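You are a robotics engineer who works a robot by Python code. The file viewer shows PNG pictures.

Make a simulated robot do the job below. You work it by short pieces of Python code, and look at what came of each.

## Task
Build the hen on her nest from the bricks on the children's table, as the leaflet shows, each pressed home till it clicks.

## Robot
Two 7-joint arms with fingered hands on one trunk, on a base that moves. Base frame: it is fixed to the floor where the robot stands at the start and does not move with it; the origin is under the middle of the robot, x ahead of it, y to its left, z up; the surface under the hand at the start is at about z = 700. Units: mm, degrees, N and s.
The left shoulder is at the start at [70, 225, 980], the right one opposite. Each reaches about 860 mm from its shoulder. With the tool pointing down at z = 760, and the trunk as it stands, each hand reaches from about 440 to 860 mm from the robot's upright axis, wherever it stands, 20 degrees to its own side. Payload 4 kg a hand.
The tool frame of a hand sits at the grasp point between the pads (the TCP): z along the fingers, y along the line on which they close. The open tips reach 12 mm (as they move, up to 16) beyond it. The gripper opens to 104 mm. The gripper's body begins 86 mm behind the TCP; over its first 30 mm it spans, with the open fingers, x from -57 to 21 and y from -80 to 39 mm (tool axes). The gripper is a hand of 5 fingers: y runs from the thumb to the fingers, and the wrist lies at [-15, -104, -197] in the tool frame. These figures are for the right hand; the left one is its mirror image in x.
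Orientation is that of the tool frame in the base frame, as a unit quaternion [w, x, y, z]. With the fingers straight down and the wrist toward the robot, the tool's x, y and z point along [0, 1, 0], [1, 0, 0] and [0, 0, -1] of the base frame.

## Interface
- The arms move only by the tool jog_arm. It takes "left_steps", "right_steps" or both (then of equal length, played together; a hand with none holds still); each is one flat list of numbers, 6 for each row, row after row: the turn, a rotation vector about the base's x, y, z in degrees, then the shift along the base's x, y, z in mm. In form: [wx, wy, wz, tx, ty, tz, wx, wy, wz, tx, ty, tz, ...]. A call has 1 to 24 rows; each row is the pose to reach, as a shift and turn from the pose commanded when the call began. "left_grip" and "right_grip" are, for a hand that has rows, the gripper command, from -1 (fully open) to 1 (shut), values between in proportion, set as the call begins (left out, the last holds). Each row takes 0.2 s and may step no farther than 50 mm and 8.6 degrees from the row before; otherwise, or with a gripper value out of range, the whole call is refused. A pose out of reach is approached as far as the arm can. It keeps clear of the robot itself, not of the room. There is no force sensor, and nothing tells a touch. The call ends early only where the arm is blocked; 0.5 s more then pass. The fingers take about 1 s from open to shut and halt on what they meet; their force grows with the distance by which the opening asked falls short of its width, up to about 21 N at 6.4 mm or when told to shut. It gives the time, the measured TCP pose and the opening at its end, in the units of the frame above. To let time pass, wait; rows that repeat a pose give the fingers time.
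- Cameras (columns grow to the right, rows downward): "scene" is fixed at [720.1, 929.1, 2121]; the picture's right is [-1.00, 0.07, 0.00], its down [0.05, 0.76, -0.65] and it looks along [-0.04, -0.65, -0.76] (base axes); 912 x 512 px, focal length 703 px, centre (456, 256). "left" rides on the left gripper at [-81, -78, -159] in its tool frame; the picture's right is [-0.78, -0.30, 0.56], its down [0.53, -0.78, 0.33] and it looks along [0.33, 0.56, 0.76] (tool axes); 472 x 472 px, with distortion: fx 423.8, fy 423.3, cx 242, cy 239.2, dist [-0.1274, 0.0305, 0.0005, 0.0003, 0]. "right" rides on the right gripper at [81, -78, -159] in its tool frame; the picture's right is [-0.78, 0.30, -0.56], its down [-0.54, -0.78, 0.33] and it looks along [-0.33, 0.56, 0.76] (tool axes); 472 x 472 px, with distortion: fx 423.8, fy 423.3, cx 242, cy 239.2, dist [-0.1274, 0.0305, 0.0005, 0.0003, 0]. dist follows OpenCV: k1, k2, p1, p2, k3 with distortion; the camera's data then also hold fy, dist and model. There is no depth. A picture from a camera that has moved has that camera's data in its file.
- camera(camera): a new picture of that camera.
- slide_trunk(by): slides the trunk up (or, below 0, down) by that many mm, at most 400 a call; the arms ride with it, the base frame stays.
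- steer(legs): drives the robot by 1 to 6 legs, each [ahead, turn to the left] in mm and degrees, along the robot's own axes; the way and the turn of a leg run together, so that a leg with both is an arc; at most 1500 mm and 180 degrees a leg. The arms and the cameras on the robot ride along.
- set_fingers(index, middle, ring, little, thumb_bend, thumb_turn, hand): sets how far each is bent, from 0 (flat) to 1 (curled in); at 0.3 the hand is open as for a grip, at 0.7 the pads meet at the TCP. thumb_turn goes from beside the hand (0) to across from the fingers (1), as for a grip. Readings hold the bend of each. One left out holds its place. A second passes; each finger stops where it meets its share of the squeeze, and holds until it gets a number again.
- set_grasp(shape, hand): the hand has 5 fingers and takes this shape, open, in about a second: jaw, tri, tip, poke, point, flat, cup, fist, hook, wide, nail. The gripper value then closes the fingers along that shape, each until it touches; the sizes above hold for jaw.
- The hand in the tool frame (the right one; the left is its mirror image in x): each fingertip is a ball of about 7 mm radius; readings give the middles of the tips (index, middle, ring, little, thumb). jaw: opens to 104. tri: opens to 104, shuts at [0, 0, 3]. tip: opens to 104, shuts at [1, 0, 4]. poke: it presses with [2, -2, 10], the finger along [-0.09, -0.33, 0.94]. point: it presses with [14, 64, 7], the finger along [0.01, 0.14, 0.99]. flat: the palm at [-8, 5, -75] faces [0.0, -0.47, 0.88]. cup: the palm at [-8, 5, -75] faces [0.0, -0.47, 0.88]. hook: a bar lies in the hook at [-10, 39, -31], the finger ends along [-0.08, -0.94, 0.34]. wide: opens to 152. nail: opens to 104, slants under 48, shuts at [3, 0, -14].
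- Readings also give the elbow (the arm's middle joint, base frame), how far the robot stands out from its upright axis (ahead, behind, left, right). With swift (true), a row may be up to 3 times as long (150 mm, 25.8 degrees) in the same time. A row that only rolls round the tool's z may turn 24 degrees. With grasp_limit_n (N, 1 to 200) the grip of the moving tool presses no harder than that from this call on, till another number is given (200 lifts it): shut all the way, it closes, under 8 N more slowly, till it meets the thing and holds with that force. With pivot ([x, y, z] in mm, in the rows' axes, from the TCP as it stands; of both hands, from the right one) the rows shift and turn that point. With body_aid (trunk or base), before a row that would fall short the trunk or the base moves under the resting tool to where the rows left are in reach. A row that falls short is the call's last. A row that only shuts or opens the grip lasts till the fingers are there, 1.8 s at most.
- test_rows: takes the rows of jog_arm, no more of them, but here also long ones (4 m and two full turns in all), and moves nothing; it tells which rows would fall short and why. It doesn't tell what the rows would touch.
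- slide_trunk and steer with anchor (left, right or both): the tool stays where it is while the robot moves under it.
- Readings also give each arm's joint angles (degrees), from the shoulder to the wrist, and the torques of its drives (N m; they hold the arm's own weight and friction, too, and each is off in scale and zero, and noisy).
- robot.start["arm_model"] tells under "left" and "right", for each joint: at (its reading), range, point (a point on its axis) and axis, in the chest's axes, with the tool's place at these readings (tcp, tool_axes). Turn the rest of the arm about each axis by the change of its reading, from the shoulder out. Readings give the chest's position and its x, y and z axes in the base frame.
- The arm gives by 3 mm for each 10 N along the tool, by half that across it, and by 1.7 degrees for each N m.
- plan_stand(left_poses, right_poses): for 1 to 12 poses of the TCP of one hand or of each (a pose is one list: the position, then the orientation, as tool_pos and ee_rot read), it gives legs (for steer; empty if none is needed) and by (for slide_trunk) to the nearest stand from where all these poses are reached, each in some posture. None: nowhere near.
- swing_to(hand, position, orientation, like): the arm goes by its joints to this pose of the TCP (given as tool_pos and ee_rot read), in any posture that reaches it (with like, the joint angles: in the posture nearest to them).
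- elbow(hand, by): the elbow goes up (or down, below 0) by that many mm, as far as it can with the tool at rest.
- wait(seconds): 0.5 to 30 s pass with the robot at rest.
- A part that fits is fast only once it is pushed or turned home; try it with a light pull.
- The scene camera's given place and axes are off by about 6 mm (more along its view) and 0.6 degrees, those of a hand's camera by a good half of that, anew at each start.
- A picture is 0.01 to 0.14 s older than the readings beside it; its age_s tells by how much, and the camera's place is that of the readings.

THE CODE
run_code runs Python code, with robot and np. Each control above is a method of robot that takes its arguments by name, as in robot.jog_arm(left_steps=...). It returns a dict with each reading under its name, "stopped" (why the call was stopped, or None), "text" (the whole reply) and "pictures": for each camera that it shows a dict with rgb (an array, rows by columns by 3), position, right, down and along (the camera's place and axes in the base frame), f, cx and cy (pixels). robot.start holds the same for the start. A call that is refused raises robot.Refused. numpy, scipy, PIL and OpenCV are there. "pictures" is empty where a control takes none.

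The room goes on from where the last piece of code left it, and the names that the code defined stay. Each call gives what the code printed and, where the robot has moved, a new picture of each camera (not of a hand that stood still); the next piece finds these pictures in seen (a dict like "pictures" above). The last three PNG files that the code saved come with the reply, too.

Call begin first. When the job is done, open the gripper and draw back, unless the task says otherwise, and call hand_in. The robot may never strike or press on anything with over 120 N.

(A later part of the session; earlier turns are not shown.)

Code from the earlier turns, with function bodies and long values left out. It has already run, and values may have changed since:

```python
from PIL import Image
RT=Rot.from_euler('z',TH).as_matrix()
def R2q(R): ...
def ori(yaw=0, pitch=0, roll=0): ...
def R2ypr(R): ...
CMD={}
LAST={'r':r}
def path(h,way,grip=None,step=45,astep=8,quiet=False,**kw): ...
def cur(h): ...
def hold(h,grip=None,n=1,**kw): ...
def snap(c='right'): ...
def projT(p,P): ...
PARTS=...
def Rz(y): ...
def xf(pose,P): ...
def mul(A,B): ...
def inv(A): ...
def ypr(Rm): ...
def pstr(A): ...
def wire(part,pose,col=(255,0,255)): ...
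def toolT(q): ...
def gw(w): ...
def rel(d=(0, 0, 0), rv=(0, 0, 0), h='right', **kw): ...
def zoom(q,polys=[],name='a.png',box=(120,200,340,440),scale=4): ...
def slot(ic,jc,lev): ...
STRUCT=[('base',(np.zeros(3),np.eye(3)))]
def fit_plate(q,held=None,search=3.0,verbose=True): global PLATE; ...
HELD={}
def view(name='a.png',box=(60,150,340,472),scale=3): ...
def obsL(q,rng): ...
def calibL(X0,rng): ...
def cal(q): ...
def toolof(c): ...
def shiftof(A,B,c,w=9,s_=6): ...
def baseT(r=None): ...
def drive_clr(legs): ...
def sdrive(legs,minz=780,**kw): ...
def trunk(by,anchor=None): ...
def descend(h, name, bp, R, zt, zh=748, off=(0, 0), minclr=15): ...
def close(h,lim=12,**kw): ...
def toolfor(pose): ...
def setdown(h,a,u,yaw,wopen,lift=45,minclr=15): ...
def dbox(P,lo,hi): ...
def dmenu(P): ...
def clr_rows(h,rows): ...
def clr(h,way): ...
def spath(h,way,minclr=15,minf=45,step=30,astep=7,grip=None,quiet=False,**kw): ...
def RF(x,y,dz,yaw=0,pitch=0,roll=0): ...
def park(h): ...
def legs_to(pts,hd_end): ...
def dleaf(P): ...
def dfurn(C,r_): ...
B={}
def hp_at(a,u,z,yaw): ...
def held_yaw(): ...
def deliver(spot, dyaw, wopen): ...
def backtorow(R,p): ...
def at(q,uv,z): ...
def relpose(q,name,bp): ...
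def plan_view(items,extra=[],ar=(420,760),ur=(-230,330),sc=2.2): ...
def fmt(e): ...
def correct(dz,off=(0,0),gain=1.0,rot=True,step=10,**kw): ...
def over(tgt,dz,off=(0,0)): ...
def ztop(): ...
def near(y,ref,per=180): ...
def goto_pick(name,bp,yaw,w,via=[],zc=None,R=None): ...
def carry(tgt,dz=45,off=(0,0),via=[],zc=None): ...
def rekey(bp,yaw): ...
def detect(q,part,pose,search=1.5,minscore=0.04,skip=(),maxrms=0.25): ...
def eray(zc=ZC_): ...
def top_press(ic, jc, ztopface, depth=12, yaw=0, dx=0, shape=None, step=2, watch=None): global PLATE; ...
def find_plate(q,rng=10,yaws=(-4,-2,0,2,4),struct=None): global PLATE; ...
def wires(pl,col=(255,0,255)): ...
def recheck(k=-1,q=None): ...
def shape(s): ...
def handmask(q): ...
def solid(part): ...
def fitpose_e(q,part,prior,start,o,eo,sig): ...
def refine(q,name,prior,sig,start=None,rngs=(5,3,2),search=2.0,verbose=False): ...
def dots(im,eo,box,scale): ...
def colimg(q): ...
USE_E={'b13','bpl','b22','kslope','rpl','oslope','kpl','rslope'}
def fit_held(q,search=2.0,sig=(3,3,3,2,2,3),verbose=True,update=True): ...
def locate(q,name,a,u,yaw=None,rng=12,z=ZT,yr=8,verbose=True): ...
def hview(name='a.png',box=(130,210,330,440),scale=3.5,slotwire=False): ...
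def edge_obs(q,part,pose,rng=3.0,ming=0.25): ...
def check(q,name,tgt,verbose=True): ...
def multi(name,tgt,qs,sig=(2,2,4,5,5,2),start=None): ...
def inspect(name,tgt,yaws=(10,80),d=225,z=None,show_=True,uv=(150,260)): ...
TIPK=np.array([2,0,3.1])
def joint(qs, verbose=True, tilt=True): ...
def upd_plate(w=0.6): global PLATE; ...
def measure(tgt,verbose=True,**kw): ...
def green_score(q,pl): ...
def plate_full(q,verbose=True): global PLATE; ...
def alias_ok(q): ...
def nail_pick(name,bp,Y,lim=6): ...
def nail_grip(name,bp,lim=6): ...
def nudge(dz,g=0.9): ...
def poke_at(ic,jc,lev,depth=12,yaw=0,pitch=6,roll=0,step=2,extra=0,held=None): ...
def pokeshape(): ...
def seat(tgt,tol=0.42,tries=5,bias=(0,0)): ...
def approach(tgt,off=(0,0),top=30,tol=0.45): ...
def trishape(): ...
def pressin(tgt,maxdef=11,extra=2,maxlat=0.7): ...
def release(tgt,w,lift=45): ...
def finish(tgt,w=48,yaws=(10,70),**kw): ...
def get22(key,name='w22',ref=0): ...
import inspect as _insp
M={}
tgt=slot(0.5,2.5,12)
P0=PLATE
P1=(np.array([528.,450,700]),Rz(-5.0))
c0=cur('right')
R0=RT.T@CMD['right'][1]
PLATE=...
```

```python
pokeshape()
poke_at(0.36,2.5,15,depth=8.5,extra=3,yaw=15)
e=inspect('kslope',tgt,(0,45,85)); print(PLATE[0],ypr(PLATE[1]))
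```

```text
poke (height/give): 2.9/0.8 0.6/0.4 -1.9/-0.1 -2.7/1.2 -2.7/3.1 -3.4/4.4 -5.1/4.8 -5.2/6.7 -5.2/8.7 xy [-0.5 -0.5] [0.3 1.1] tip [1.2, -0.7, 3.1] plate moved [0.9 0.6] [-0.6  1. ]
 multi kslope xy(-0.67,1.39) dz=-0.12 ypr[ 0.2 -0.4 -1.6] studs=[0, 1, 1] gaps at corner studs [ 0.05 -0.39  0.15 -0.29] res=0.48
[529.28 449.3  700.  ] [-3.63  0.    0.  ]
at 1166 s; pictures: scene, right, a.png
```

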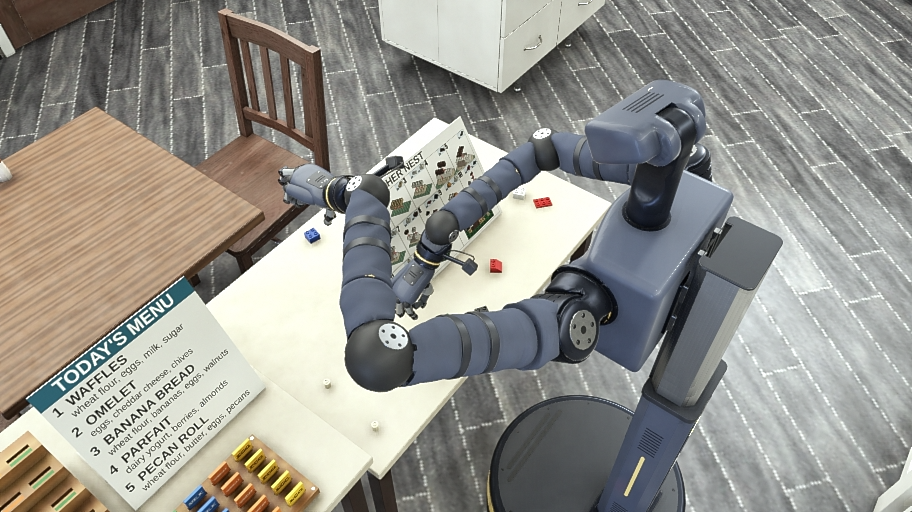

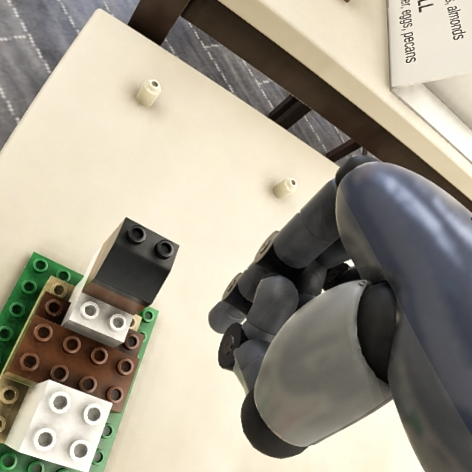

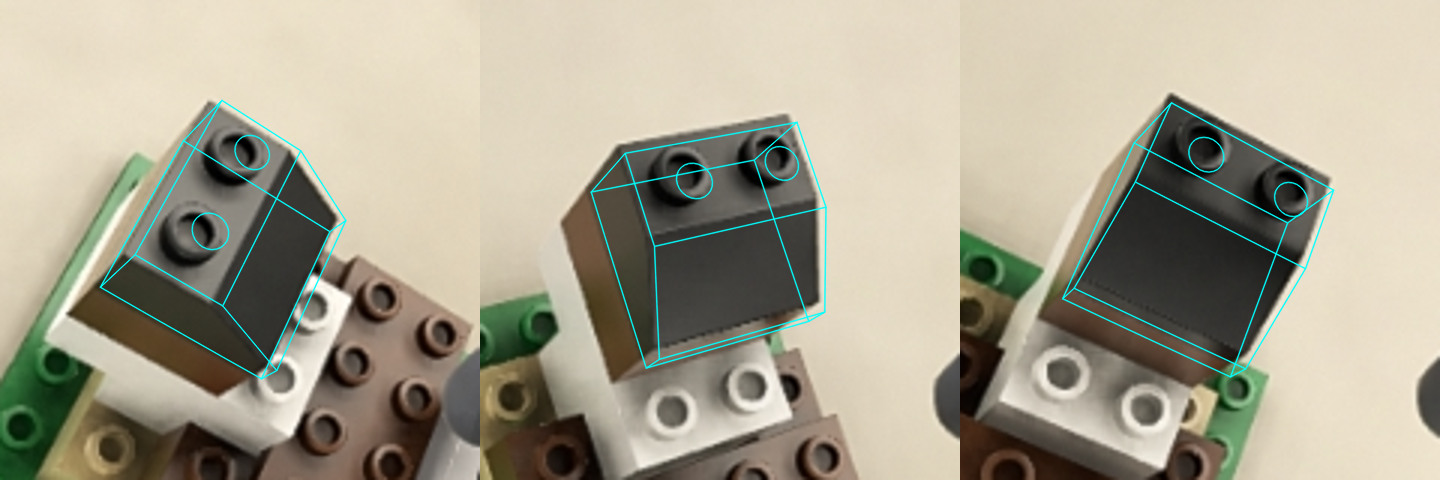

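```python
joint(M['qs']); qs=M['qs']
print(LAST['r']['right_fingertips'],TIPK)
print(multi('w23',STRUCT[9][1],qs)[0])
ims=[]
for q_,pl in zip(qs,M['pls']):
    T=mul(pl,STRUCT[9][1]); c=projT(q_,xf(T,np.array([0,-16,15.])))[0].astype(int); bx=(c[0]-60,c[1]-60,c[0]+60,c[1]+60); ims.append(zoom(q_,wire(PARTS['w23'],T,(0,255,255)),None,bx,4))
Image.fromarray(np.hstack(ims)).save('a.png')
print([k for k in LAST['r'].keys()])
```

```text
1 tan     n= 3 dz=-0.00±0.27 tilt=(0.5,-0.3)
  3 tan     n= 1 dz=0.18±1.58 tilt=(-0.3,-0.4)
  7 b13     n= 3 dz=0.21±0.24 tilt=(0.1,-0.3)
  8 bpl     n=18 dz=0.08±0.15 tilt=(-0.2,0.1)
  9 w23     n= 4 dz=0.11±0.33 tilt=(-2.4,-1.2)
  11 w22     n= 8 dz=-0.23±0.25 tilt=(-0.4,-0.1)
  rms px 0.093
[[2.0, 1.2, 2.7], [-9.0, -4.3, -47.9], [-24.8, -7.9, -55.4], [-38.6, -7.6, -62.6], [6.3, -3.5, -41.6]] [2.  0.  3.1]
 multi w23 xy(0.22,0.44) dz=0.26 ypr[ 0.3 -1.6 -1.3] studs=[1, 2, 2] gaps at corner studs [ 0.39 -0.33  0.84  0.12] res=0.29
[0.22 0.44 0.26]
['stopped', 'text', 'time', 'left_tool_pos', 'left_ee_rot', 'left_width', 'left_shape', 'left_bend', 'left_fingertips', 'left_joint angles', 'left_joint torques', 'left_elbow', 'right_tool_pos', 'right_ee_rot', 'right_width', 'right_shape', 'right_bend', 'right_fingertips', 'right_joint angles', 'right_joint torques', 'right_elbow', "right joints allow a turn about the tool's z of", 'trunk travel left (down, up)', 'robot x, y, heading', 'stands out', 'chest position', 'chest axes', 'pictures']
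at 1166 s; pictures: a.png
```

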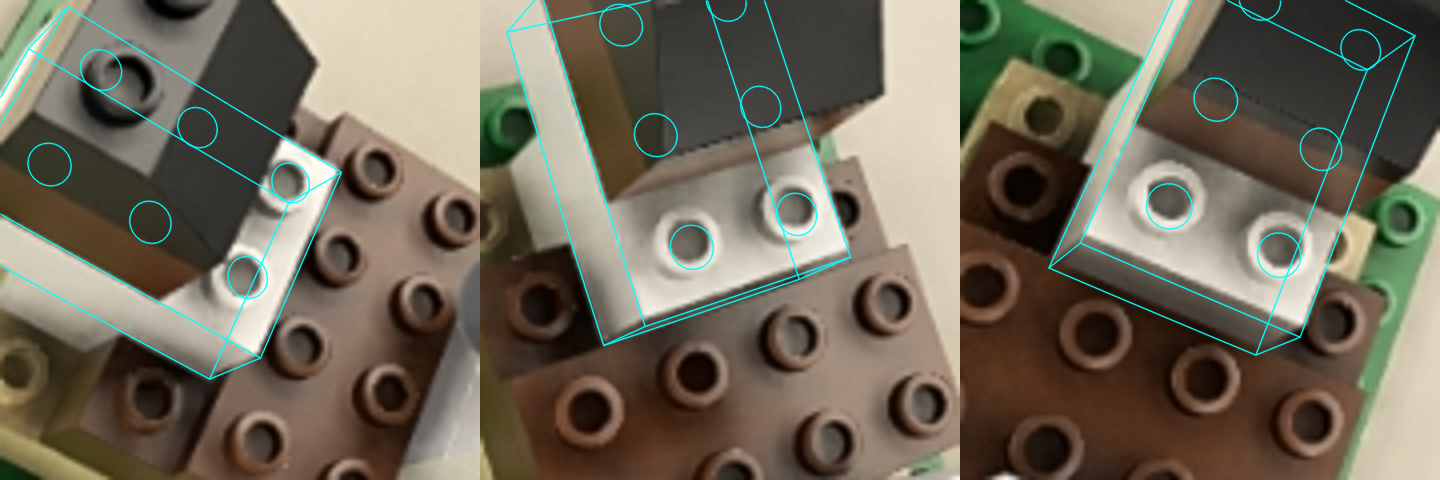

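```python
poke_at(2.03,2.5,9,depth=7.5,extra=1,yaw=0,roll=15)
qp=M['pq']; Image.fromarray(zoom(qp,[],None,(110,220,330,440),3)).save('b.png')
e=inspect('kslope',tgt,(0,45,85)); print(PLATE[0],ypr(PLATE[1])); joint(M['qs']); multi('w23',STRUCT[9][1],M['qs'])
```

```text
plate: too few studs 0
plate: too few studs 0
plate: too few studs 0
plate: too few studs 0
plate: too few studs 0
plate: too few studs 0
plate: too few studs 1
plate: too few studs 1
plate: too few studs 0
 poke (height/give): 1.4/0.4 -0.9/0.1 -2.2/0.8 -2.9/2.0 -5.1/1.9 -5.3/3.7 -7.1/3.9 -6.6/6.4 -7.2/7.8 xy [0.2 0.3] [-2.5  2.2] tip [3.6, -9.4, -2.1] plate moved [ 2.9 -0.8] [0.3 1.7]
 multi kslope xy(-0.86,0.06) dz=0.01 ypr[ 0.  -0.6 -0.2] studs=[0, 0, 1] gaps at corner studs [-0.05 -0.1   0.13  0.07] res=0.48
[530.2  450.62 700.  ] [-3.87  0.    0.  ]
  1 tan     n= 4 dz=0.28±0.29 tilt=(0.4,-0.5)
  3 tan     n= 1 dz=-0.30±1.76 tilt=(-0.2,-0.5)
  7 b13     n= 3 dz=0.18±0.24 tilt=(0.1,-0.1)
  8 bpl     n=18 dz=0.05±0.17 tilt=(-0.0,0.1)
  9 w23     n= 4 dz=0.33±0.31 tilt=(-0.1,-1.5)
  11 w22     n= 8 dz=-0.07±0.24 tilt=(-0.4,-0.2)
  13 kslope  n= 1 dz=-0.07±1.17 tilt=(-0.6,-2.6)
  rms px 0.091
 multi w23 xy(-0.28,-0.06) dz=0.47 ypr[ 0.2 -1.  -0.1] studs=[0, 2, 2] gaps at corner studs [0.35 0.32 0.62 0.59] res=0.14
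at 1190 s; pictures: scene, b.png, a.png
```

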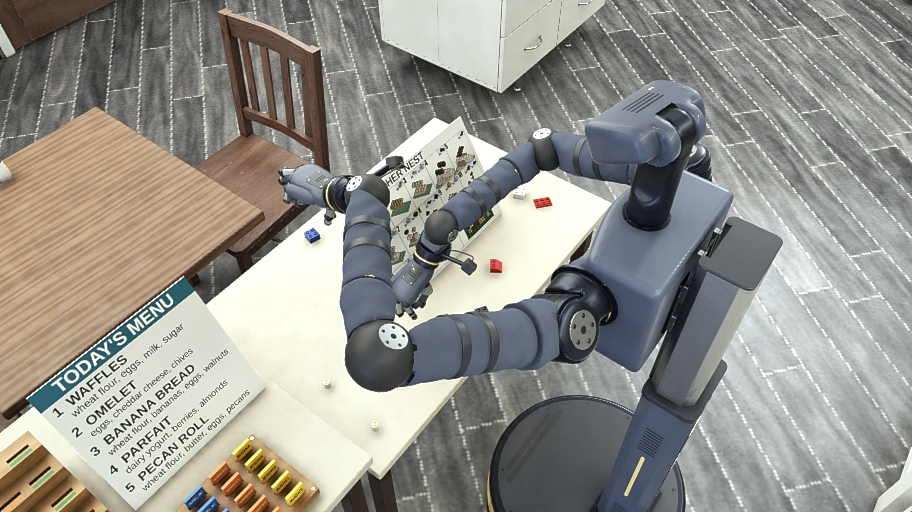

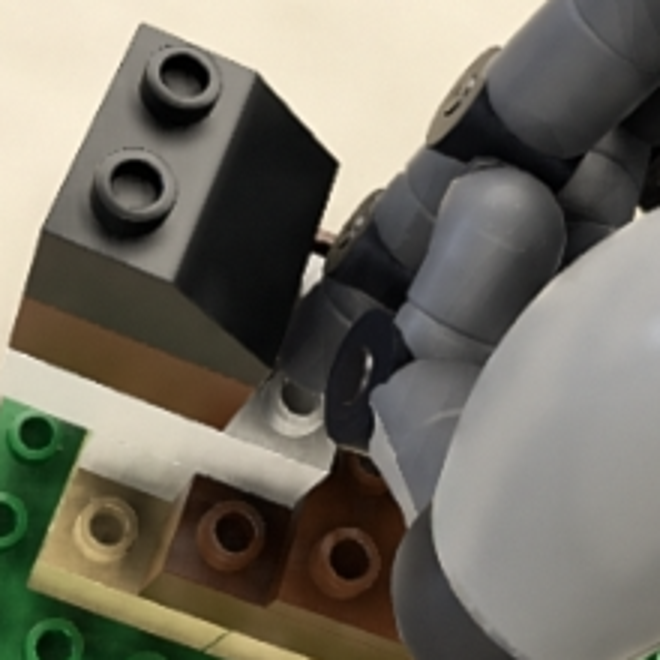

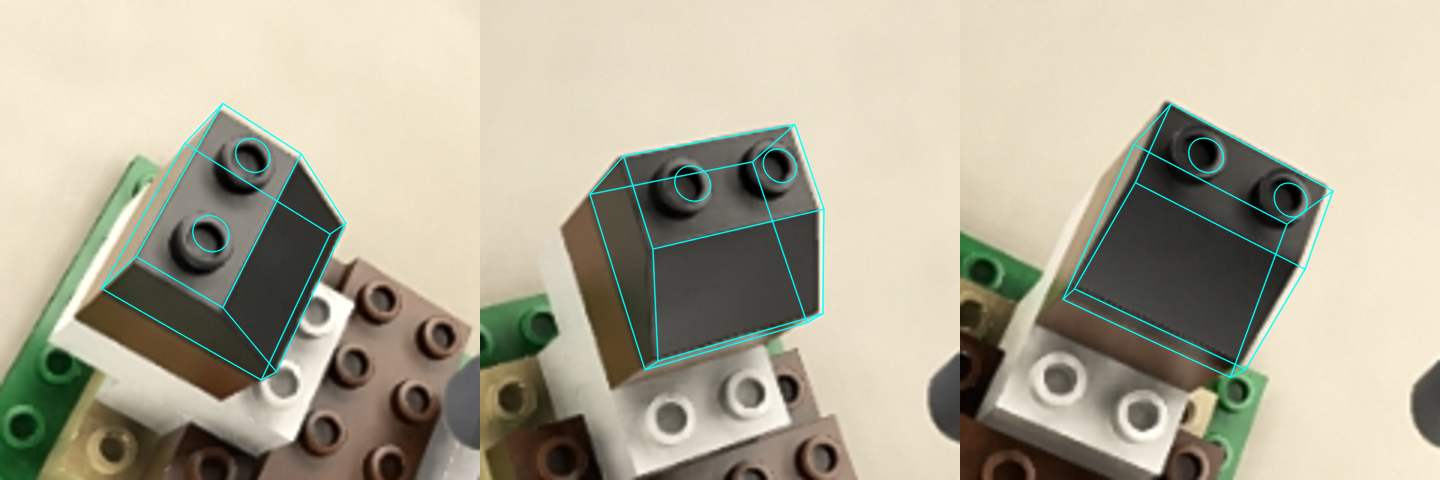

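```python
def squeeze(ic,jc,zloc,give=8,yaw=0,push=(0,0),w=50):
    # pinch a seated piece at plate-local height zloc (tip centres) and press straight down
    h='right'; R=ori(ypr(PLATE[1])[0]+yaw); S_=slot(ic,jc,0)[0].copy(); S_[2]=zloc+3.7; S_[:2]+=(Rz(yaw)@[2.2,0,0])[:2]
    P=xf(PLATE,S_); zc=max(ztop()+25,cur(h)[2])
    spath(h,[(np.r_[cur(h)[:2],zc],None),(np.r_[P[:2],zc],R),(np.r_[P[:2],ztop()+20],R)],step=15,grip=gw(w),quiet=True)
    def st():
        q=cal(snap()); pl=fit_plate(q,verbose=False); M.update(q=q,pl=pl); upd_plate(); return xf(inv(pl),toolT(q)[0])-S_
    t=st()
    if not alias_ok(M['q']): raise RuntimeError('plate lost')
    rel(PLATE[1]@np.r_[-t[:2],0],quiet=True); rel([0,0,-t[2]+3],step=7,quiet=True); t=st(); rel(PLATE[1]@-t,quiet=True); t=st(); print(' at',t.round(1))
    r=hold(h,1,grasp_limit_n=200); t=st(); print(' width',r['right_width'],t.round(1),np.array(r['right_fingertips'])[[0,1,4]].tolist()); z0=toolT(M['q'])[0][2]-cur(h)[2]; out=[]; t0=t.copy()
    for k in range(8):
        rel(PLATE[1]@np.r_[np.array(push)*(1 if k in(1,2) else 0)/2,-2],quiet=True); t=st(); g=toolT(M['q'])[0][2]-cur(h)[2]-z0; out.append(f"{t[2]:.1f}/{g:.1f}({t[0]:.1f},{t[1]:.1f})")
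        if g>give or t[2]<t0[2]-6: break
    M['pq']=M['q']; print(' press',' '.join(out))
    rel([0,0,max(0,g-1)],step=2,quiet=True); hold(h,gw(w)); rel([0,0,max(10,ztop()+25-cur(h)[2])],step=10,quiet=True); st()
trishape(); hold('right',gw(50))
squeeze(0.8,2.5,6.4+12*6.4-7,give=7,push=(0.6,0))
Image.fromarray(zoom(M['pq'],[],None,(110,220,330,440),3)).save('b.png')
e=inspect('kslope',tgt,(0,45,85)); print(PLATE[0],ypr(PLATE[1])); joint(M['qs']); multi('w23',STRUCT[9][1],M['qs'])
```

```text
at [-0.3  0.1 -0.2]
 width 24.9 [-1.   0.3 -0.5] [[7.8, 18.7, 3.4], [-10.0, 19.2, 4.4], [0.4, -21.8, 3.1]]
 press -0.6/1.3(-1.1,0.5) -0.8/1.9(-1.1,0.6) -0.9/3.4(-1.1,0.5) -1.2/5.0(-1.1,0.5) -1.4/7.8(-1.2,0.5)
 multi kslope xy(-0.18,0.47) dz=-0.29 ypr[ 0.1  0.2 -0.3] studs=[0, 0, 1] gaps at corner studs [-0.23 -0.3  -0.29 -0.36] res=0.60
[529.59 450.65 700.  ] [-4.87  0.    0.  ]
  1 tan     n= 2 dz=0.11±0.55 tilt=(0.4,-0.4)
  3 tan     n= 2 dz=0.32±0.49 tilt=(-0.2,-0.6)
  7 b13     n= 3 dz=0.07±0.25 tilt=(0.1,-0.2)
  8 bpl     n=16 dz=-0.04±0.16 tilt=(-0.2,-0.0)
  9 w23     n= 4 dz=-0.06±0.31 tilt=(-0.7,-0.4)
  11 w22     n= 8 dz=-0.12±0.27 tilt=(-0.4,-0.2)
  rms px 0.089
 multi w23 xy(0.05,0.09) dz=0.05 ypr[ 0.2 -0.4 -0.2] studs=[0, 2, 2] gaps at corner studs [ 0.06 -0.08  0.17  0.03] res=0.27
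at 1213 s; pictures: scene, right, b.png, a.png
```

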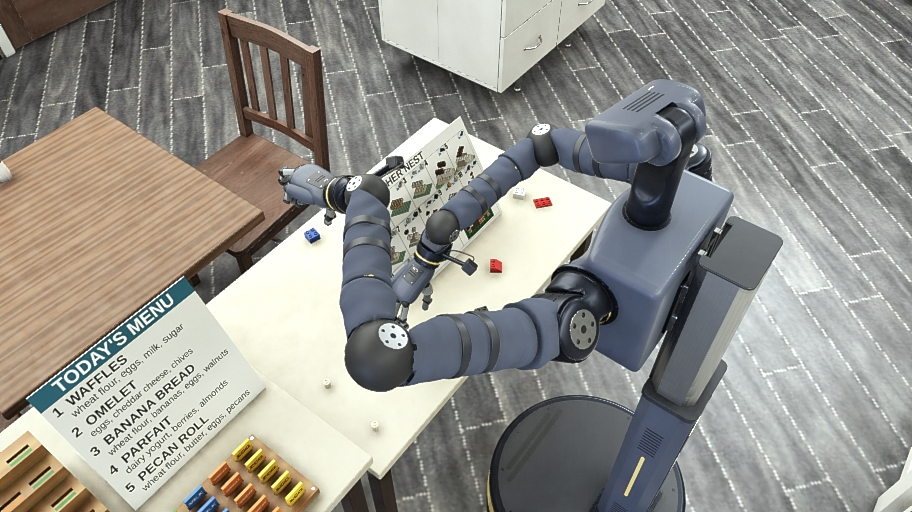

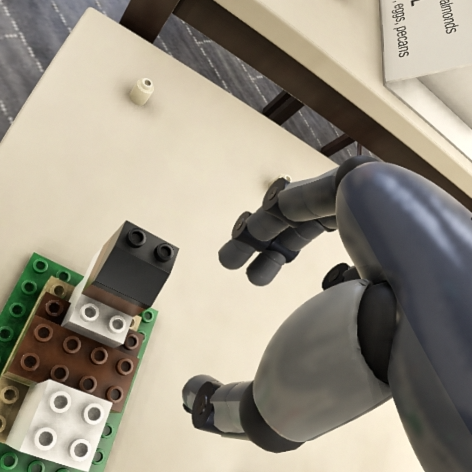

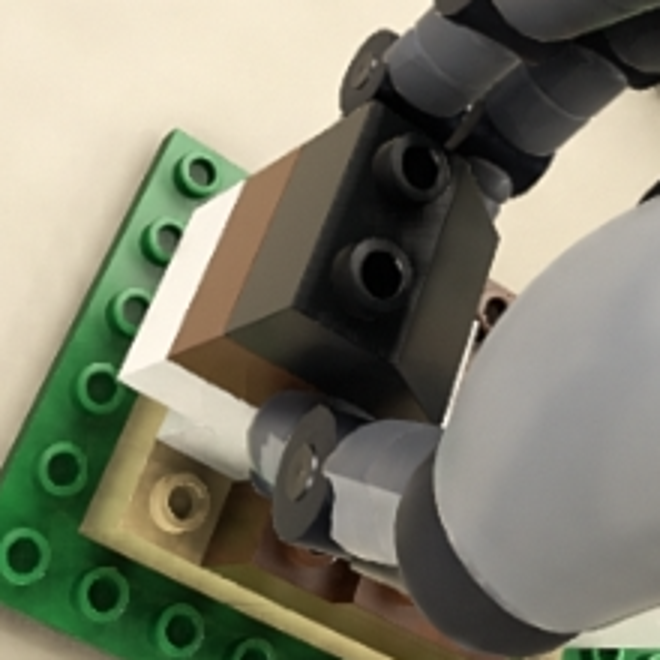

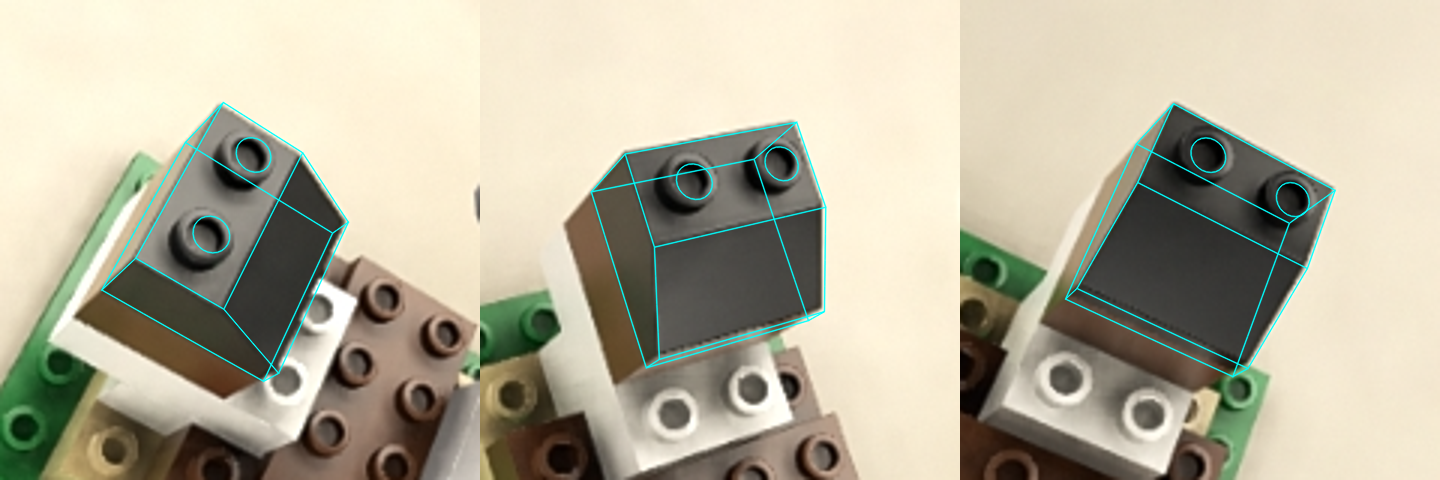

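```python
rel([0,0,max(0,ztop()+45-cur('right')[2])],step=12,quiet=True)
spath('right',[(np.r_[520,380,855],ori(30)),(np.r_[520,250,830],ori(0))],quiet=True)
shape('nail')
bp=goto_pick('rpl',B['rpl'],-40.5,43,zc=800,via=[(np.r_[540,60,800],ori(-20))])
q=cal(snap()); c=projT(q,bp[0]+[0,0,5])[0].astype(int)
zoom(q,wire(PARTS['rpl'],bp),'a.png',(c[0]-70,c[1]-70,c[0]+70,c[1]+70),5)
print(LAST['r']['right_fingertips'],LAST['r']['right_width'])
```

```text
rpl [ 585.78 -101.04  700.  ] ypr[-40.57   0.    -0.  ] studs=6 edges=134/136 med=0.21
[[1.2, 29.3, -14.1], [-8.9, -3.1, -46.8], [-24.9, -7.2, -54.3], [-36.5, -7.9, -61.8], [0.7, -29.1, -14.5]] 42.7
at 1221 s; pictures: scene, right, a.png
```

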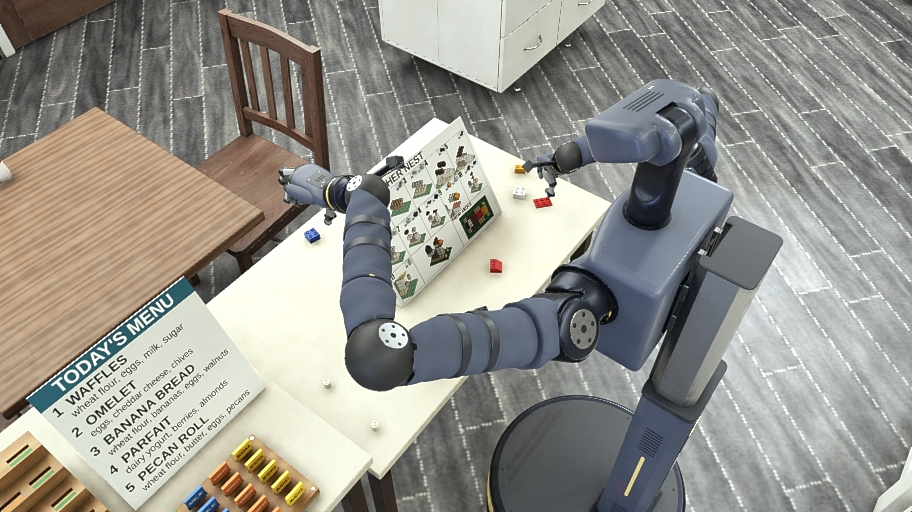

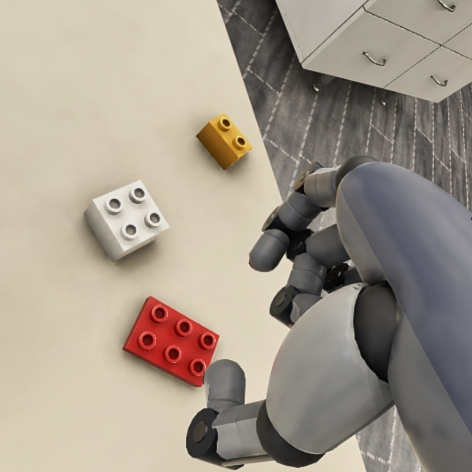

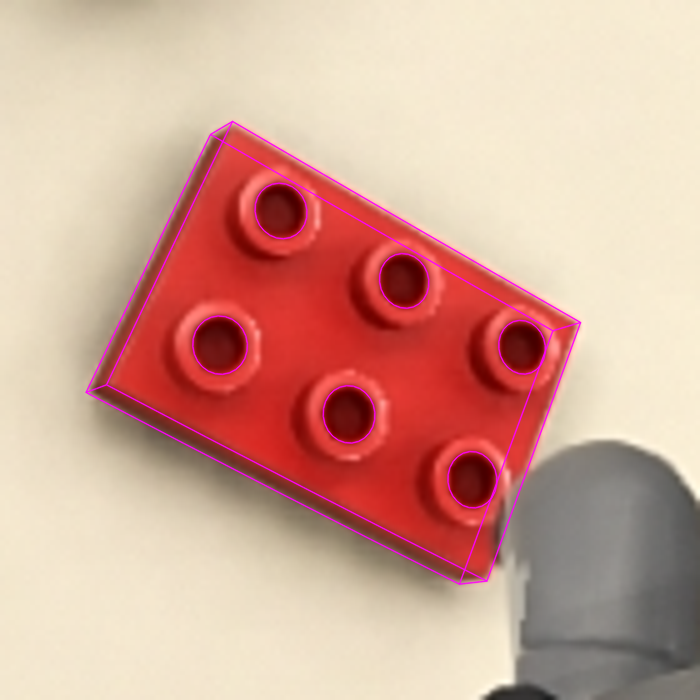

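```python
src=_insp.getsource(nail_grip).replace('def nail_grip(name,bp,lim=6):','def nail_grip2(name,bp,lim=6,side=-1.8):').replace('[0.6,-1.8,0]','[0.6,side,0]')
exec(src)
hp=nail_grip2('rpl',bp,6,side=1.5); hview()
```

```text
rpl [ 584.92 -101.45  700.  ] ypr[-40.72   0.     0.  ] studs=6 edges=90/92 med=0.38
  rpl [ 585.46 -100.57  700.  ] ypr[-40.64   0.    -0.  ] studs=5 edges=97/100 med=0.29
 last correction [ 0.77  0.3  -4.96]
  rpl [ 585.28 -101.58  700.  ] ypr[-40.48   0.    -0.  ] studs=4 edges=96/97 med=0.26
 tool-brick [ 0.35  2.54 -3.54]
 nail heights [-2.1, -3.0, -4.1, -4.6, -4.5, -5.2, -5.4] give 4.3 offset [ 0.7  2.6 -4.5]
 held studs=4 edges=60/60 med=0.11 moved in hand [ 0.78 -0.51 -0.43] [-1.22  0.39 -0.91]
 width 26.4 brick [ 585.55 -102.52  698.  ] ypr[-41.43  -0.42  -1.17] tips [[2.1, 19.6, -14.6], [-8.7, -3.3, -51.5], [2.2, -22.7, -14.2]]
 held studs=4 edges=61/62 med=0.20 moved in hand [-0.03 -0.06 -0.54] [-4.05  1.47  0.59]
[ 586.27 -102.66  711.97] ypr[-40.73  -2.    -5.21] 25.3 tool-plate [-0.2  2.6 -3.6]
at 1230 s; pictures: scene, right, a.png
```

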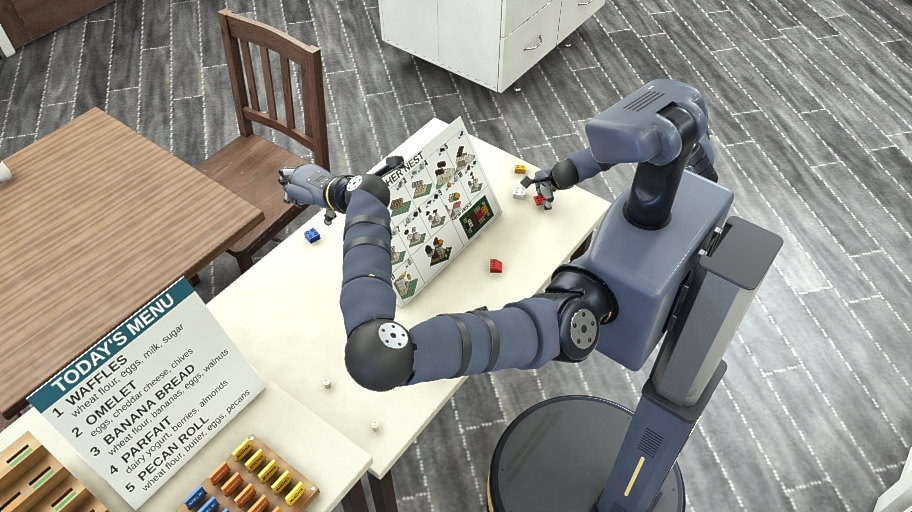

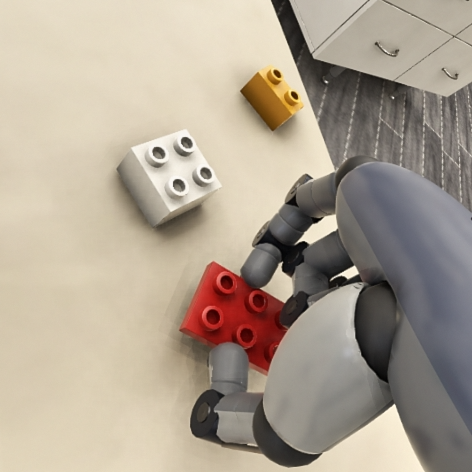

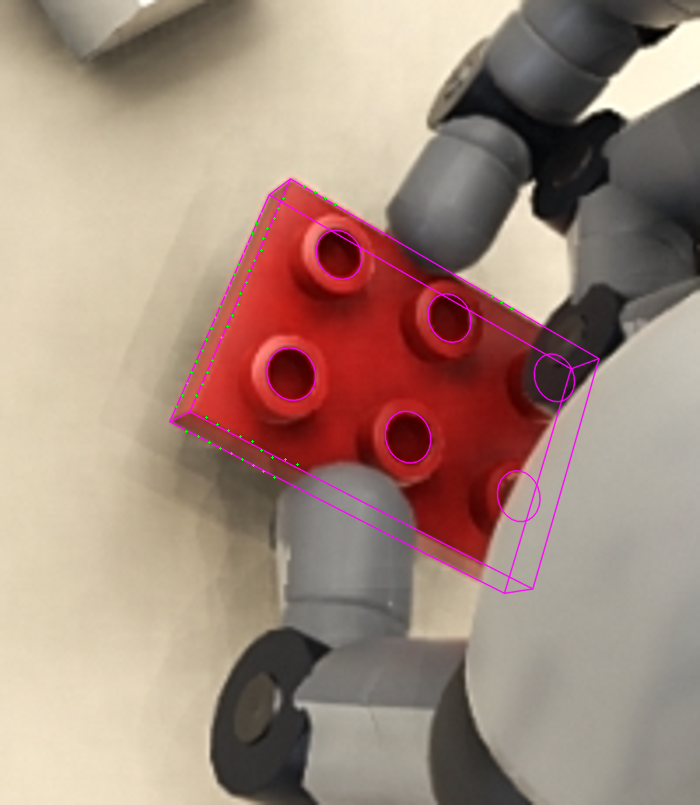

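```python
tgt=slot(6,2.5,12); USE_E.discard('rpl') if False else None
spath('right',[(np.r_[cur('right')[:2],735],None),(np.r_[500,60,738],ori(-20)),(np.r_[500,290,745],ori(-5,0,4))],step=35,quiet=True)
q=cal(snap()); hp=fit_held(q,search=3); print(pstr(hp),LAST['r']['right_width'])
p,R=over(tgt,18)
spath('right',[(np.r_[505,320,p[2]],R),(p,R)],step=25,quiet=True)
measure(tgt,search=3); print(R2ypr(CMD['right'][1]),LAST['r']['right_width'],alias_ok(M['q'])); hview(slotwire=True)
```

```text
held studs=4 edges=54/55 med=0.15 moved in hand [-0.12 -0.06  0.08] [-3.43  0.08  0.24]
[499.66 288.5  746.09] ypr[-5.3  -2.49 -4.55] 25.3
 xy(1.52,1.54) dz=15.36 ypr[ 2.1  2.  -1.7] n=4 defl[ 1.1  2.1 -0.4] slip[-0.5  0.8  0.8] plate[-0.3 -0.1]-4.9
[-4.71 -2.29  8.54] 24.5 True
at 1238 s; pictures: scene, right, a.png
```

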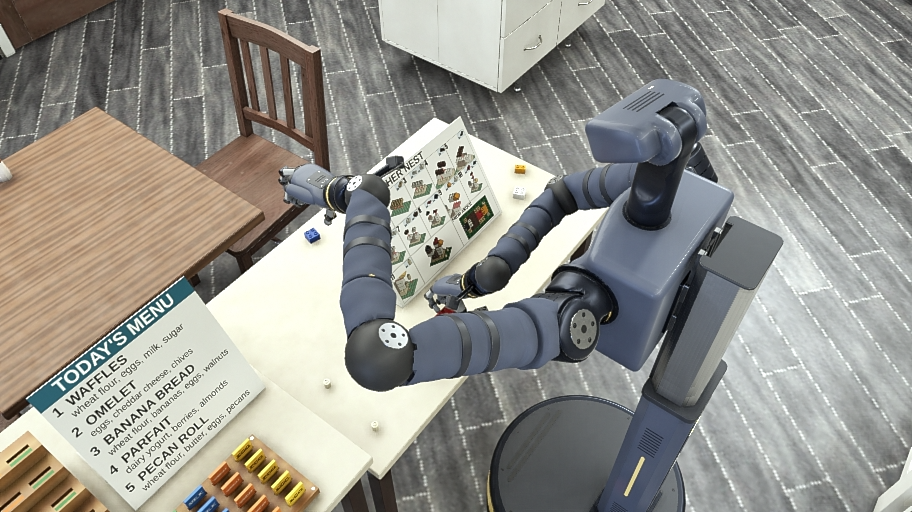

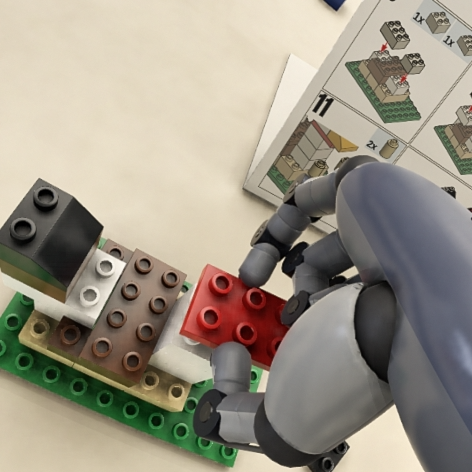

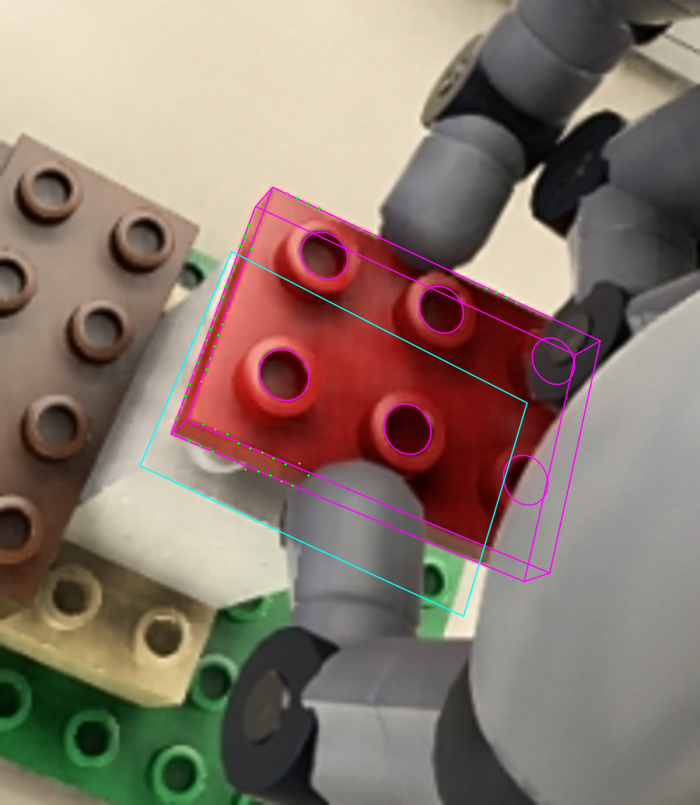

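```python
nudge(9); measure(tgt); nudge(6.5); measure(tgt)
for k in range(3):
    e=M['e']
    if np.hypot(*e[0][:2])<0.35 and abs(ypr(e[1])[0])<0.7: break
    nudge(6.0,0.7); measure(tgt)
M['df0']=M['df'].copy()
nudge(4.4,0.6); measure(tgt); print(eray()); hview(slotwire=True)
```

```text
xy(0.24,-1.37) dz=10.24 ypr[-1.8  1.8 -2.8] n=4 defl[ 2.6  0.9 -0.8] slip[-0.3 -0.3 -0.6] plate[ 1.  -0.1]-4.9
 xy(0.03,-0.24) dz=5.72 ypr[-0.   1.9 -2.1] n=4 defl[ 1.3  0.7 -0.8] slip[-0.1  0.2  0.4] plate[-0.6 -0.1]-4.8
 xy(-0.14,0.01) dz=4.83 ypr[-0.2  1.9 -2.8] n=4 defl[ 1.4  1.3 -0.6] slip[ 0.  -0.2 -0.3] plate[-0.1  0.4]-4.9
[ 0.53 -0.55]
at 1239 s; pictures: scene, right, a.png
```

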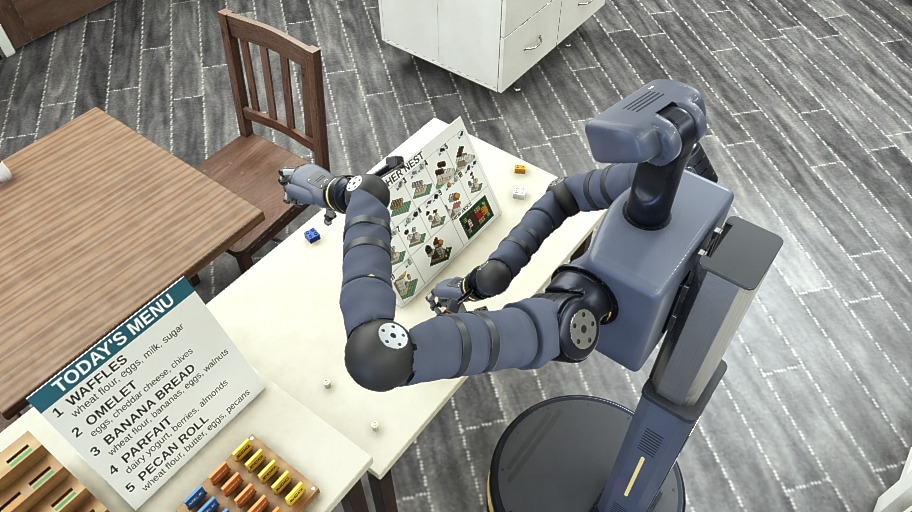

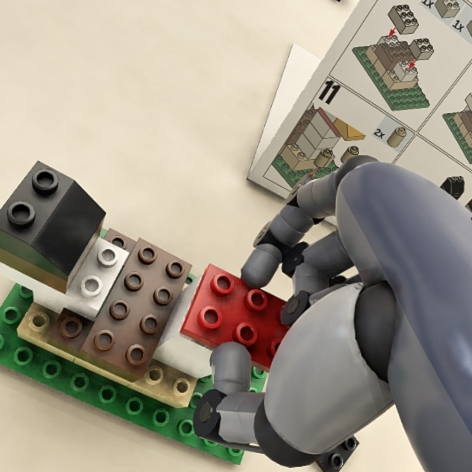

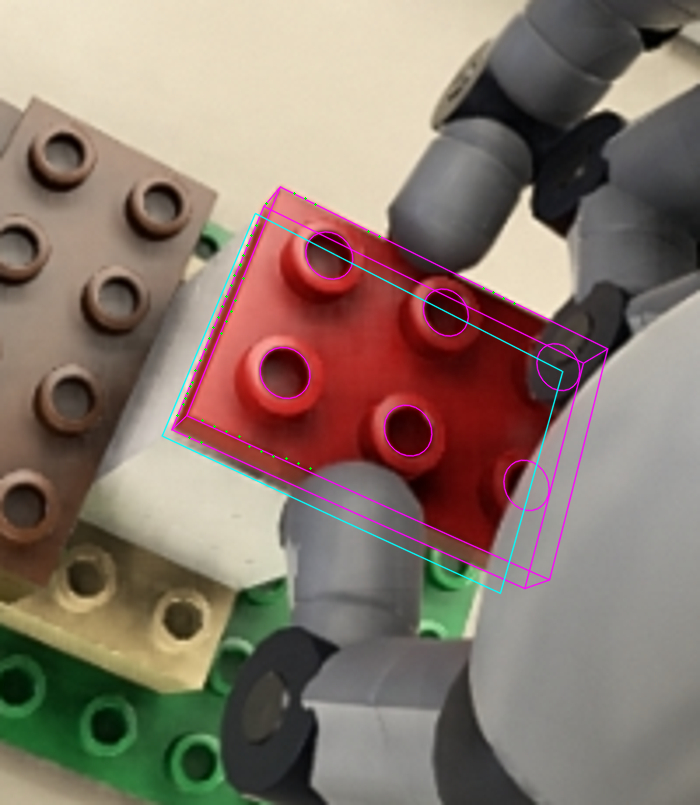

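```python
for k in range(4):
    rel([0,0,-1.1],quiet=True); e=measure(tgt); print('   give',round(M['df'][2]-M['df0'][2],1),'w',LAST['r']['right_width'],'inhand',HELD['pose'][0].round(1),eray())
    if np.hypot(*e[0][:2])>1.0 or M['df'][2]-M['df0'][2]>1.8: break
hview(slotwire=True)
```

```text
xy(-2.01,1.56) dz=7.20 ypr[-0.1  3.3 -1.8] n=4 defl[2.1 1.3 0.1] slip[ 1.8 -2.  -3.2] plate[0.6 0.1]-4.8
   give 1.0 w 25.0 inhand [-1.7 -1.4 -6.5] [-0.31  0.12]
at 1240 s; pictures: scene, a.png
```

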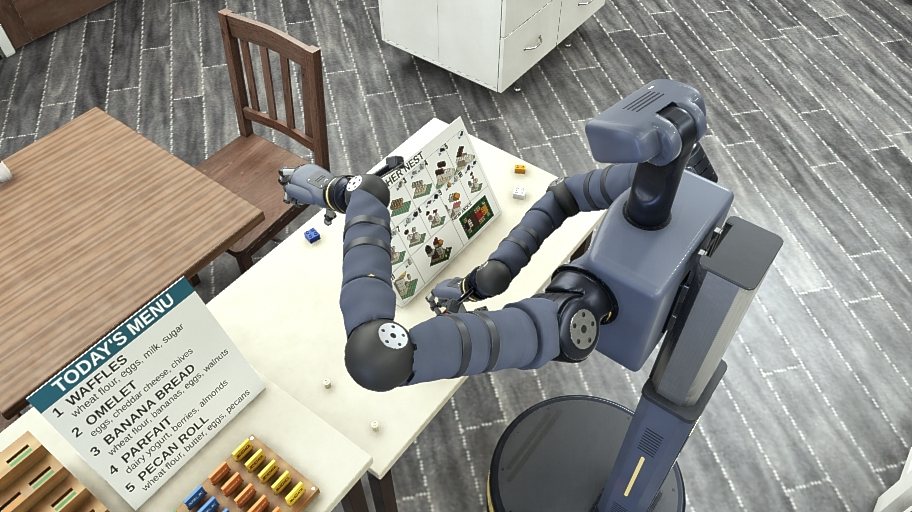

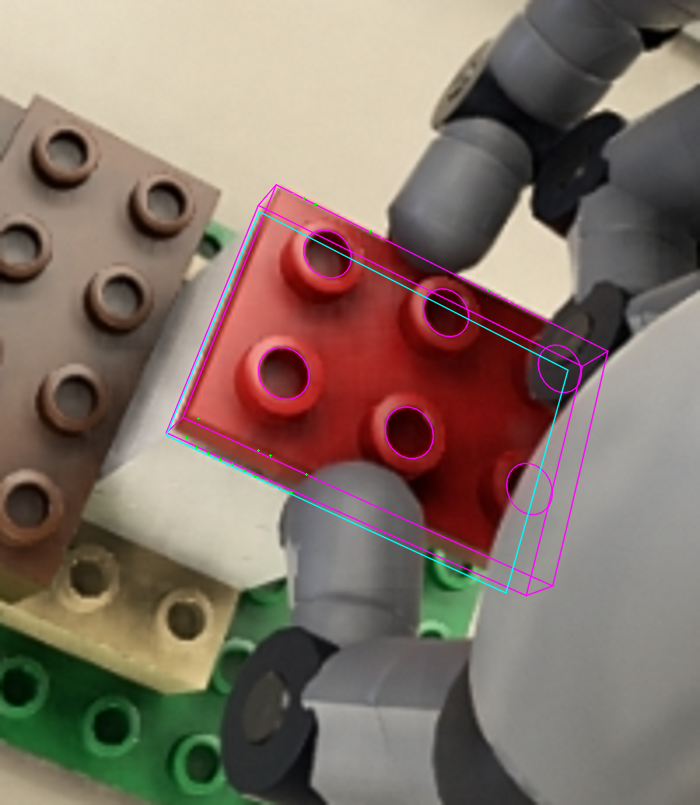

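```python
USE_E.discard('rpl')
HELD['pose']=(HELD['pose'][0]-np.array([1.8,-2.0,-3.2])*0.9,HELD['pose'][1]); HELD['sig']=(1,1,1,1.5,1.5,1.5)
e=measure(tgt); print(eray())
for k in range(4):
    rel([0,0,-1.1],quiet=True); e=measure(tgt); print('   give',round(M['df'][2]-M['df0'][2],1),'w',LAST['r']['right_width'],'inhand',HELD['pose'][0].round(1),eray(),np.array(LAST['r']['right_fingertips'])[[0,4]].tolist())
    if np.hypot(*eray())>1.3 or M['df'][2]-M['df0'][2]>2.5: break
hview(slotwire=True)
```

```text
xy(-1.13,0.96) dz=5.54 ypr[-0.1  2.5 -2.2] n=4 defl[2.1 1.3 0.1] slip[ 0.8 -0.9 -1.4] plate[0.2 0. ]-4.8
[-0.15  0.13]
 xy(-0.97,1.24) dz=4.29 ypr[-0.1  2.4 -0.4] n=4 defl[ 1.8  1.2 -0. ] slip[0.1 0.  0. ] plate[-0.2 -0.4]-4.8
   give 0.8 w 25.0 inhand [-2.4 -0.4 -5. ] [-0.54  0.88] [[1.9, 20.0, -12.7], [0.5, -22.4, -15.4]]
 xy(-1.29,1.19) dz=3.70 ypr[-0.1  1.2 -0.1] n=4 defl[ 1.6  1.2 -0.5] slip[ 0.1 -0.1 -0.2] plate[-0.2 -0.1]-4.9
   give 0.3 w 25.7 inhand [-2.3 -0.6 -5.2] [-1.11  1.04] [[1.9, 20.0, -12.7], [1.0, -22.4, -14.6]]
at 1241 s; pictures: scene, a.png
```

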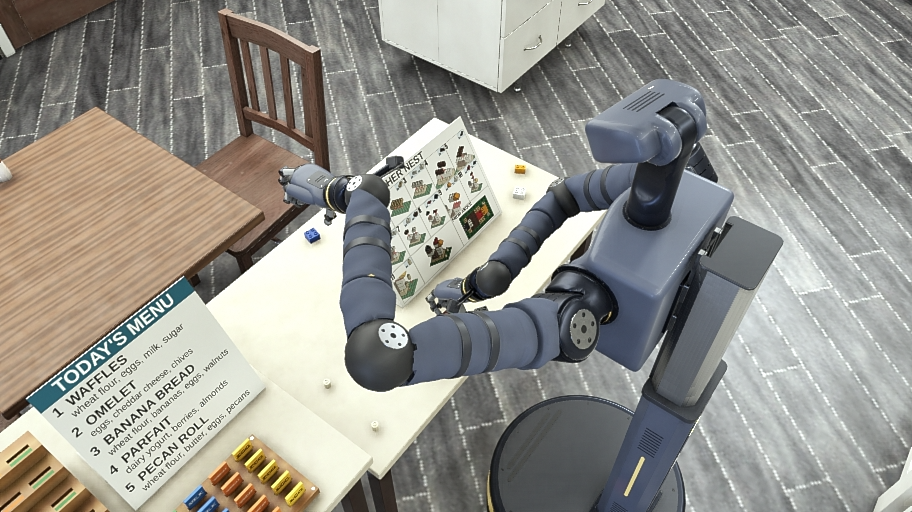

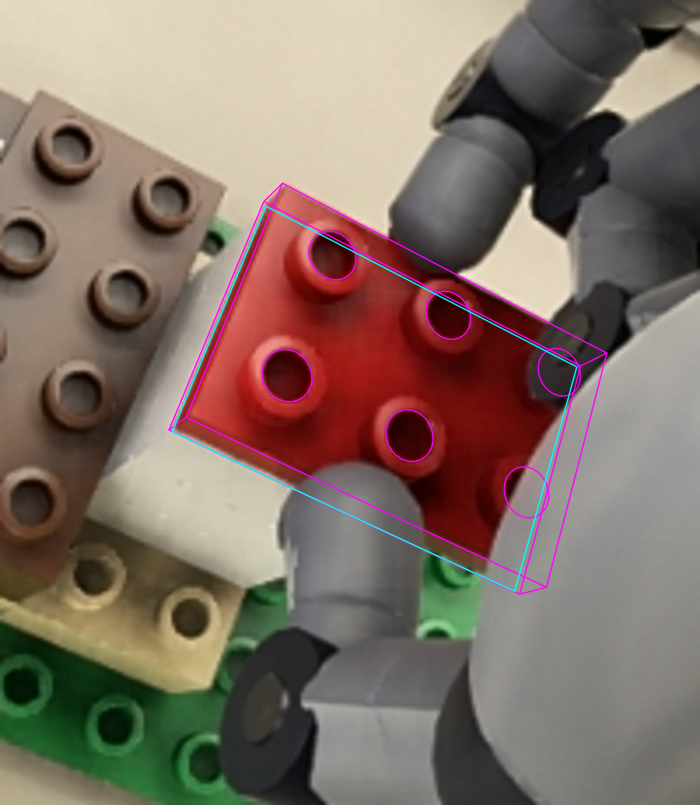

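```python
HELD['sig']=(0.7,0.7,0.7,1.5,1.5,1.5)
b=M['e'][0][:2]-eray()
rel([0,0,1.2],quiet=True); e=measure(tgt)
for k in range(4):
    er=e[0][:2]-b
    if np.hypot(*er)<0.3: break
    rel(M['T'][1]@np.r_[-0.8*er,0],quiet=True); e=measure(tgt)
M['df0']=M['df'].copy()
for k in range(3):
    rel([0,0,-1.0],quiet=True); e=measure(tgt); print('   give',round(M['df'][2]-M['df0'][2],1),'w',LAST['r']['right_width'],'inhand',HELD['pose'][0].round(1),eray())
    if e[0][2]<3.9: break
hview(slotwire=True)
```

```text
xy(-1.21,1.17) dz=3.61 ypr[-0.1  1.1 -0. ] n=4 defl[ 1.6  1.2 -1.6] slip[-0.   0.1  0.1] plate[-0. -0.]-4.9
 xy(-0.73,0.55) dz=4.77 ypr[-0.1  1.6 -1.8] n=4 defl[ 1.5  1.7 -0.8] slip[ 0.  -0.1 -0.1] plate[0.1 0.3]-4.9
 xy(-0.77,0.58) dz=5.04 ypr[-0.1  1.6 -1.9] n=4 defl[ 1.1  2.1 -0.6] slip[ 0.  -0.  -0.1] plate[0.  0.1]-4.9
 xy(-0.01,-0.01) dz=4.83 ypr[-0.2  1.7 -2. ] n=4 defl[ 1.7  1.3 -0.9] slip[-0.  0.  0.] plate[ 0.3 -0.4]-4.8
 xy(-0.11,0.15) dz=3.69 ypr[-0.4  1.7 -1. ] n=4 defl[ 1.7  0.9 -0.3] slip[0. 0. 0.] plate[ 0.3 -0.7]-4.7
   give 0.6 w 25.7 inhand [-2.3 -0.7 -5.3] [0.06 0.  ]
at 1243 s; pictures: scene, a.png
```

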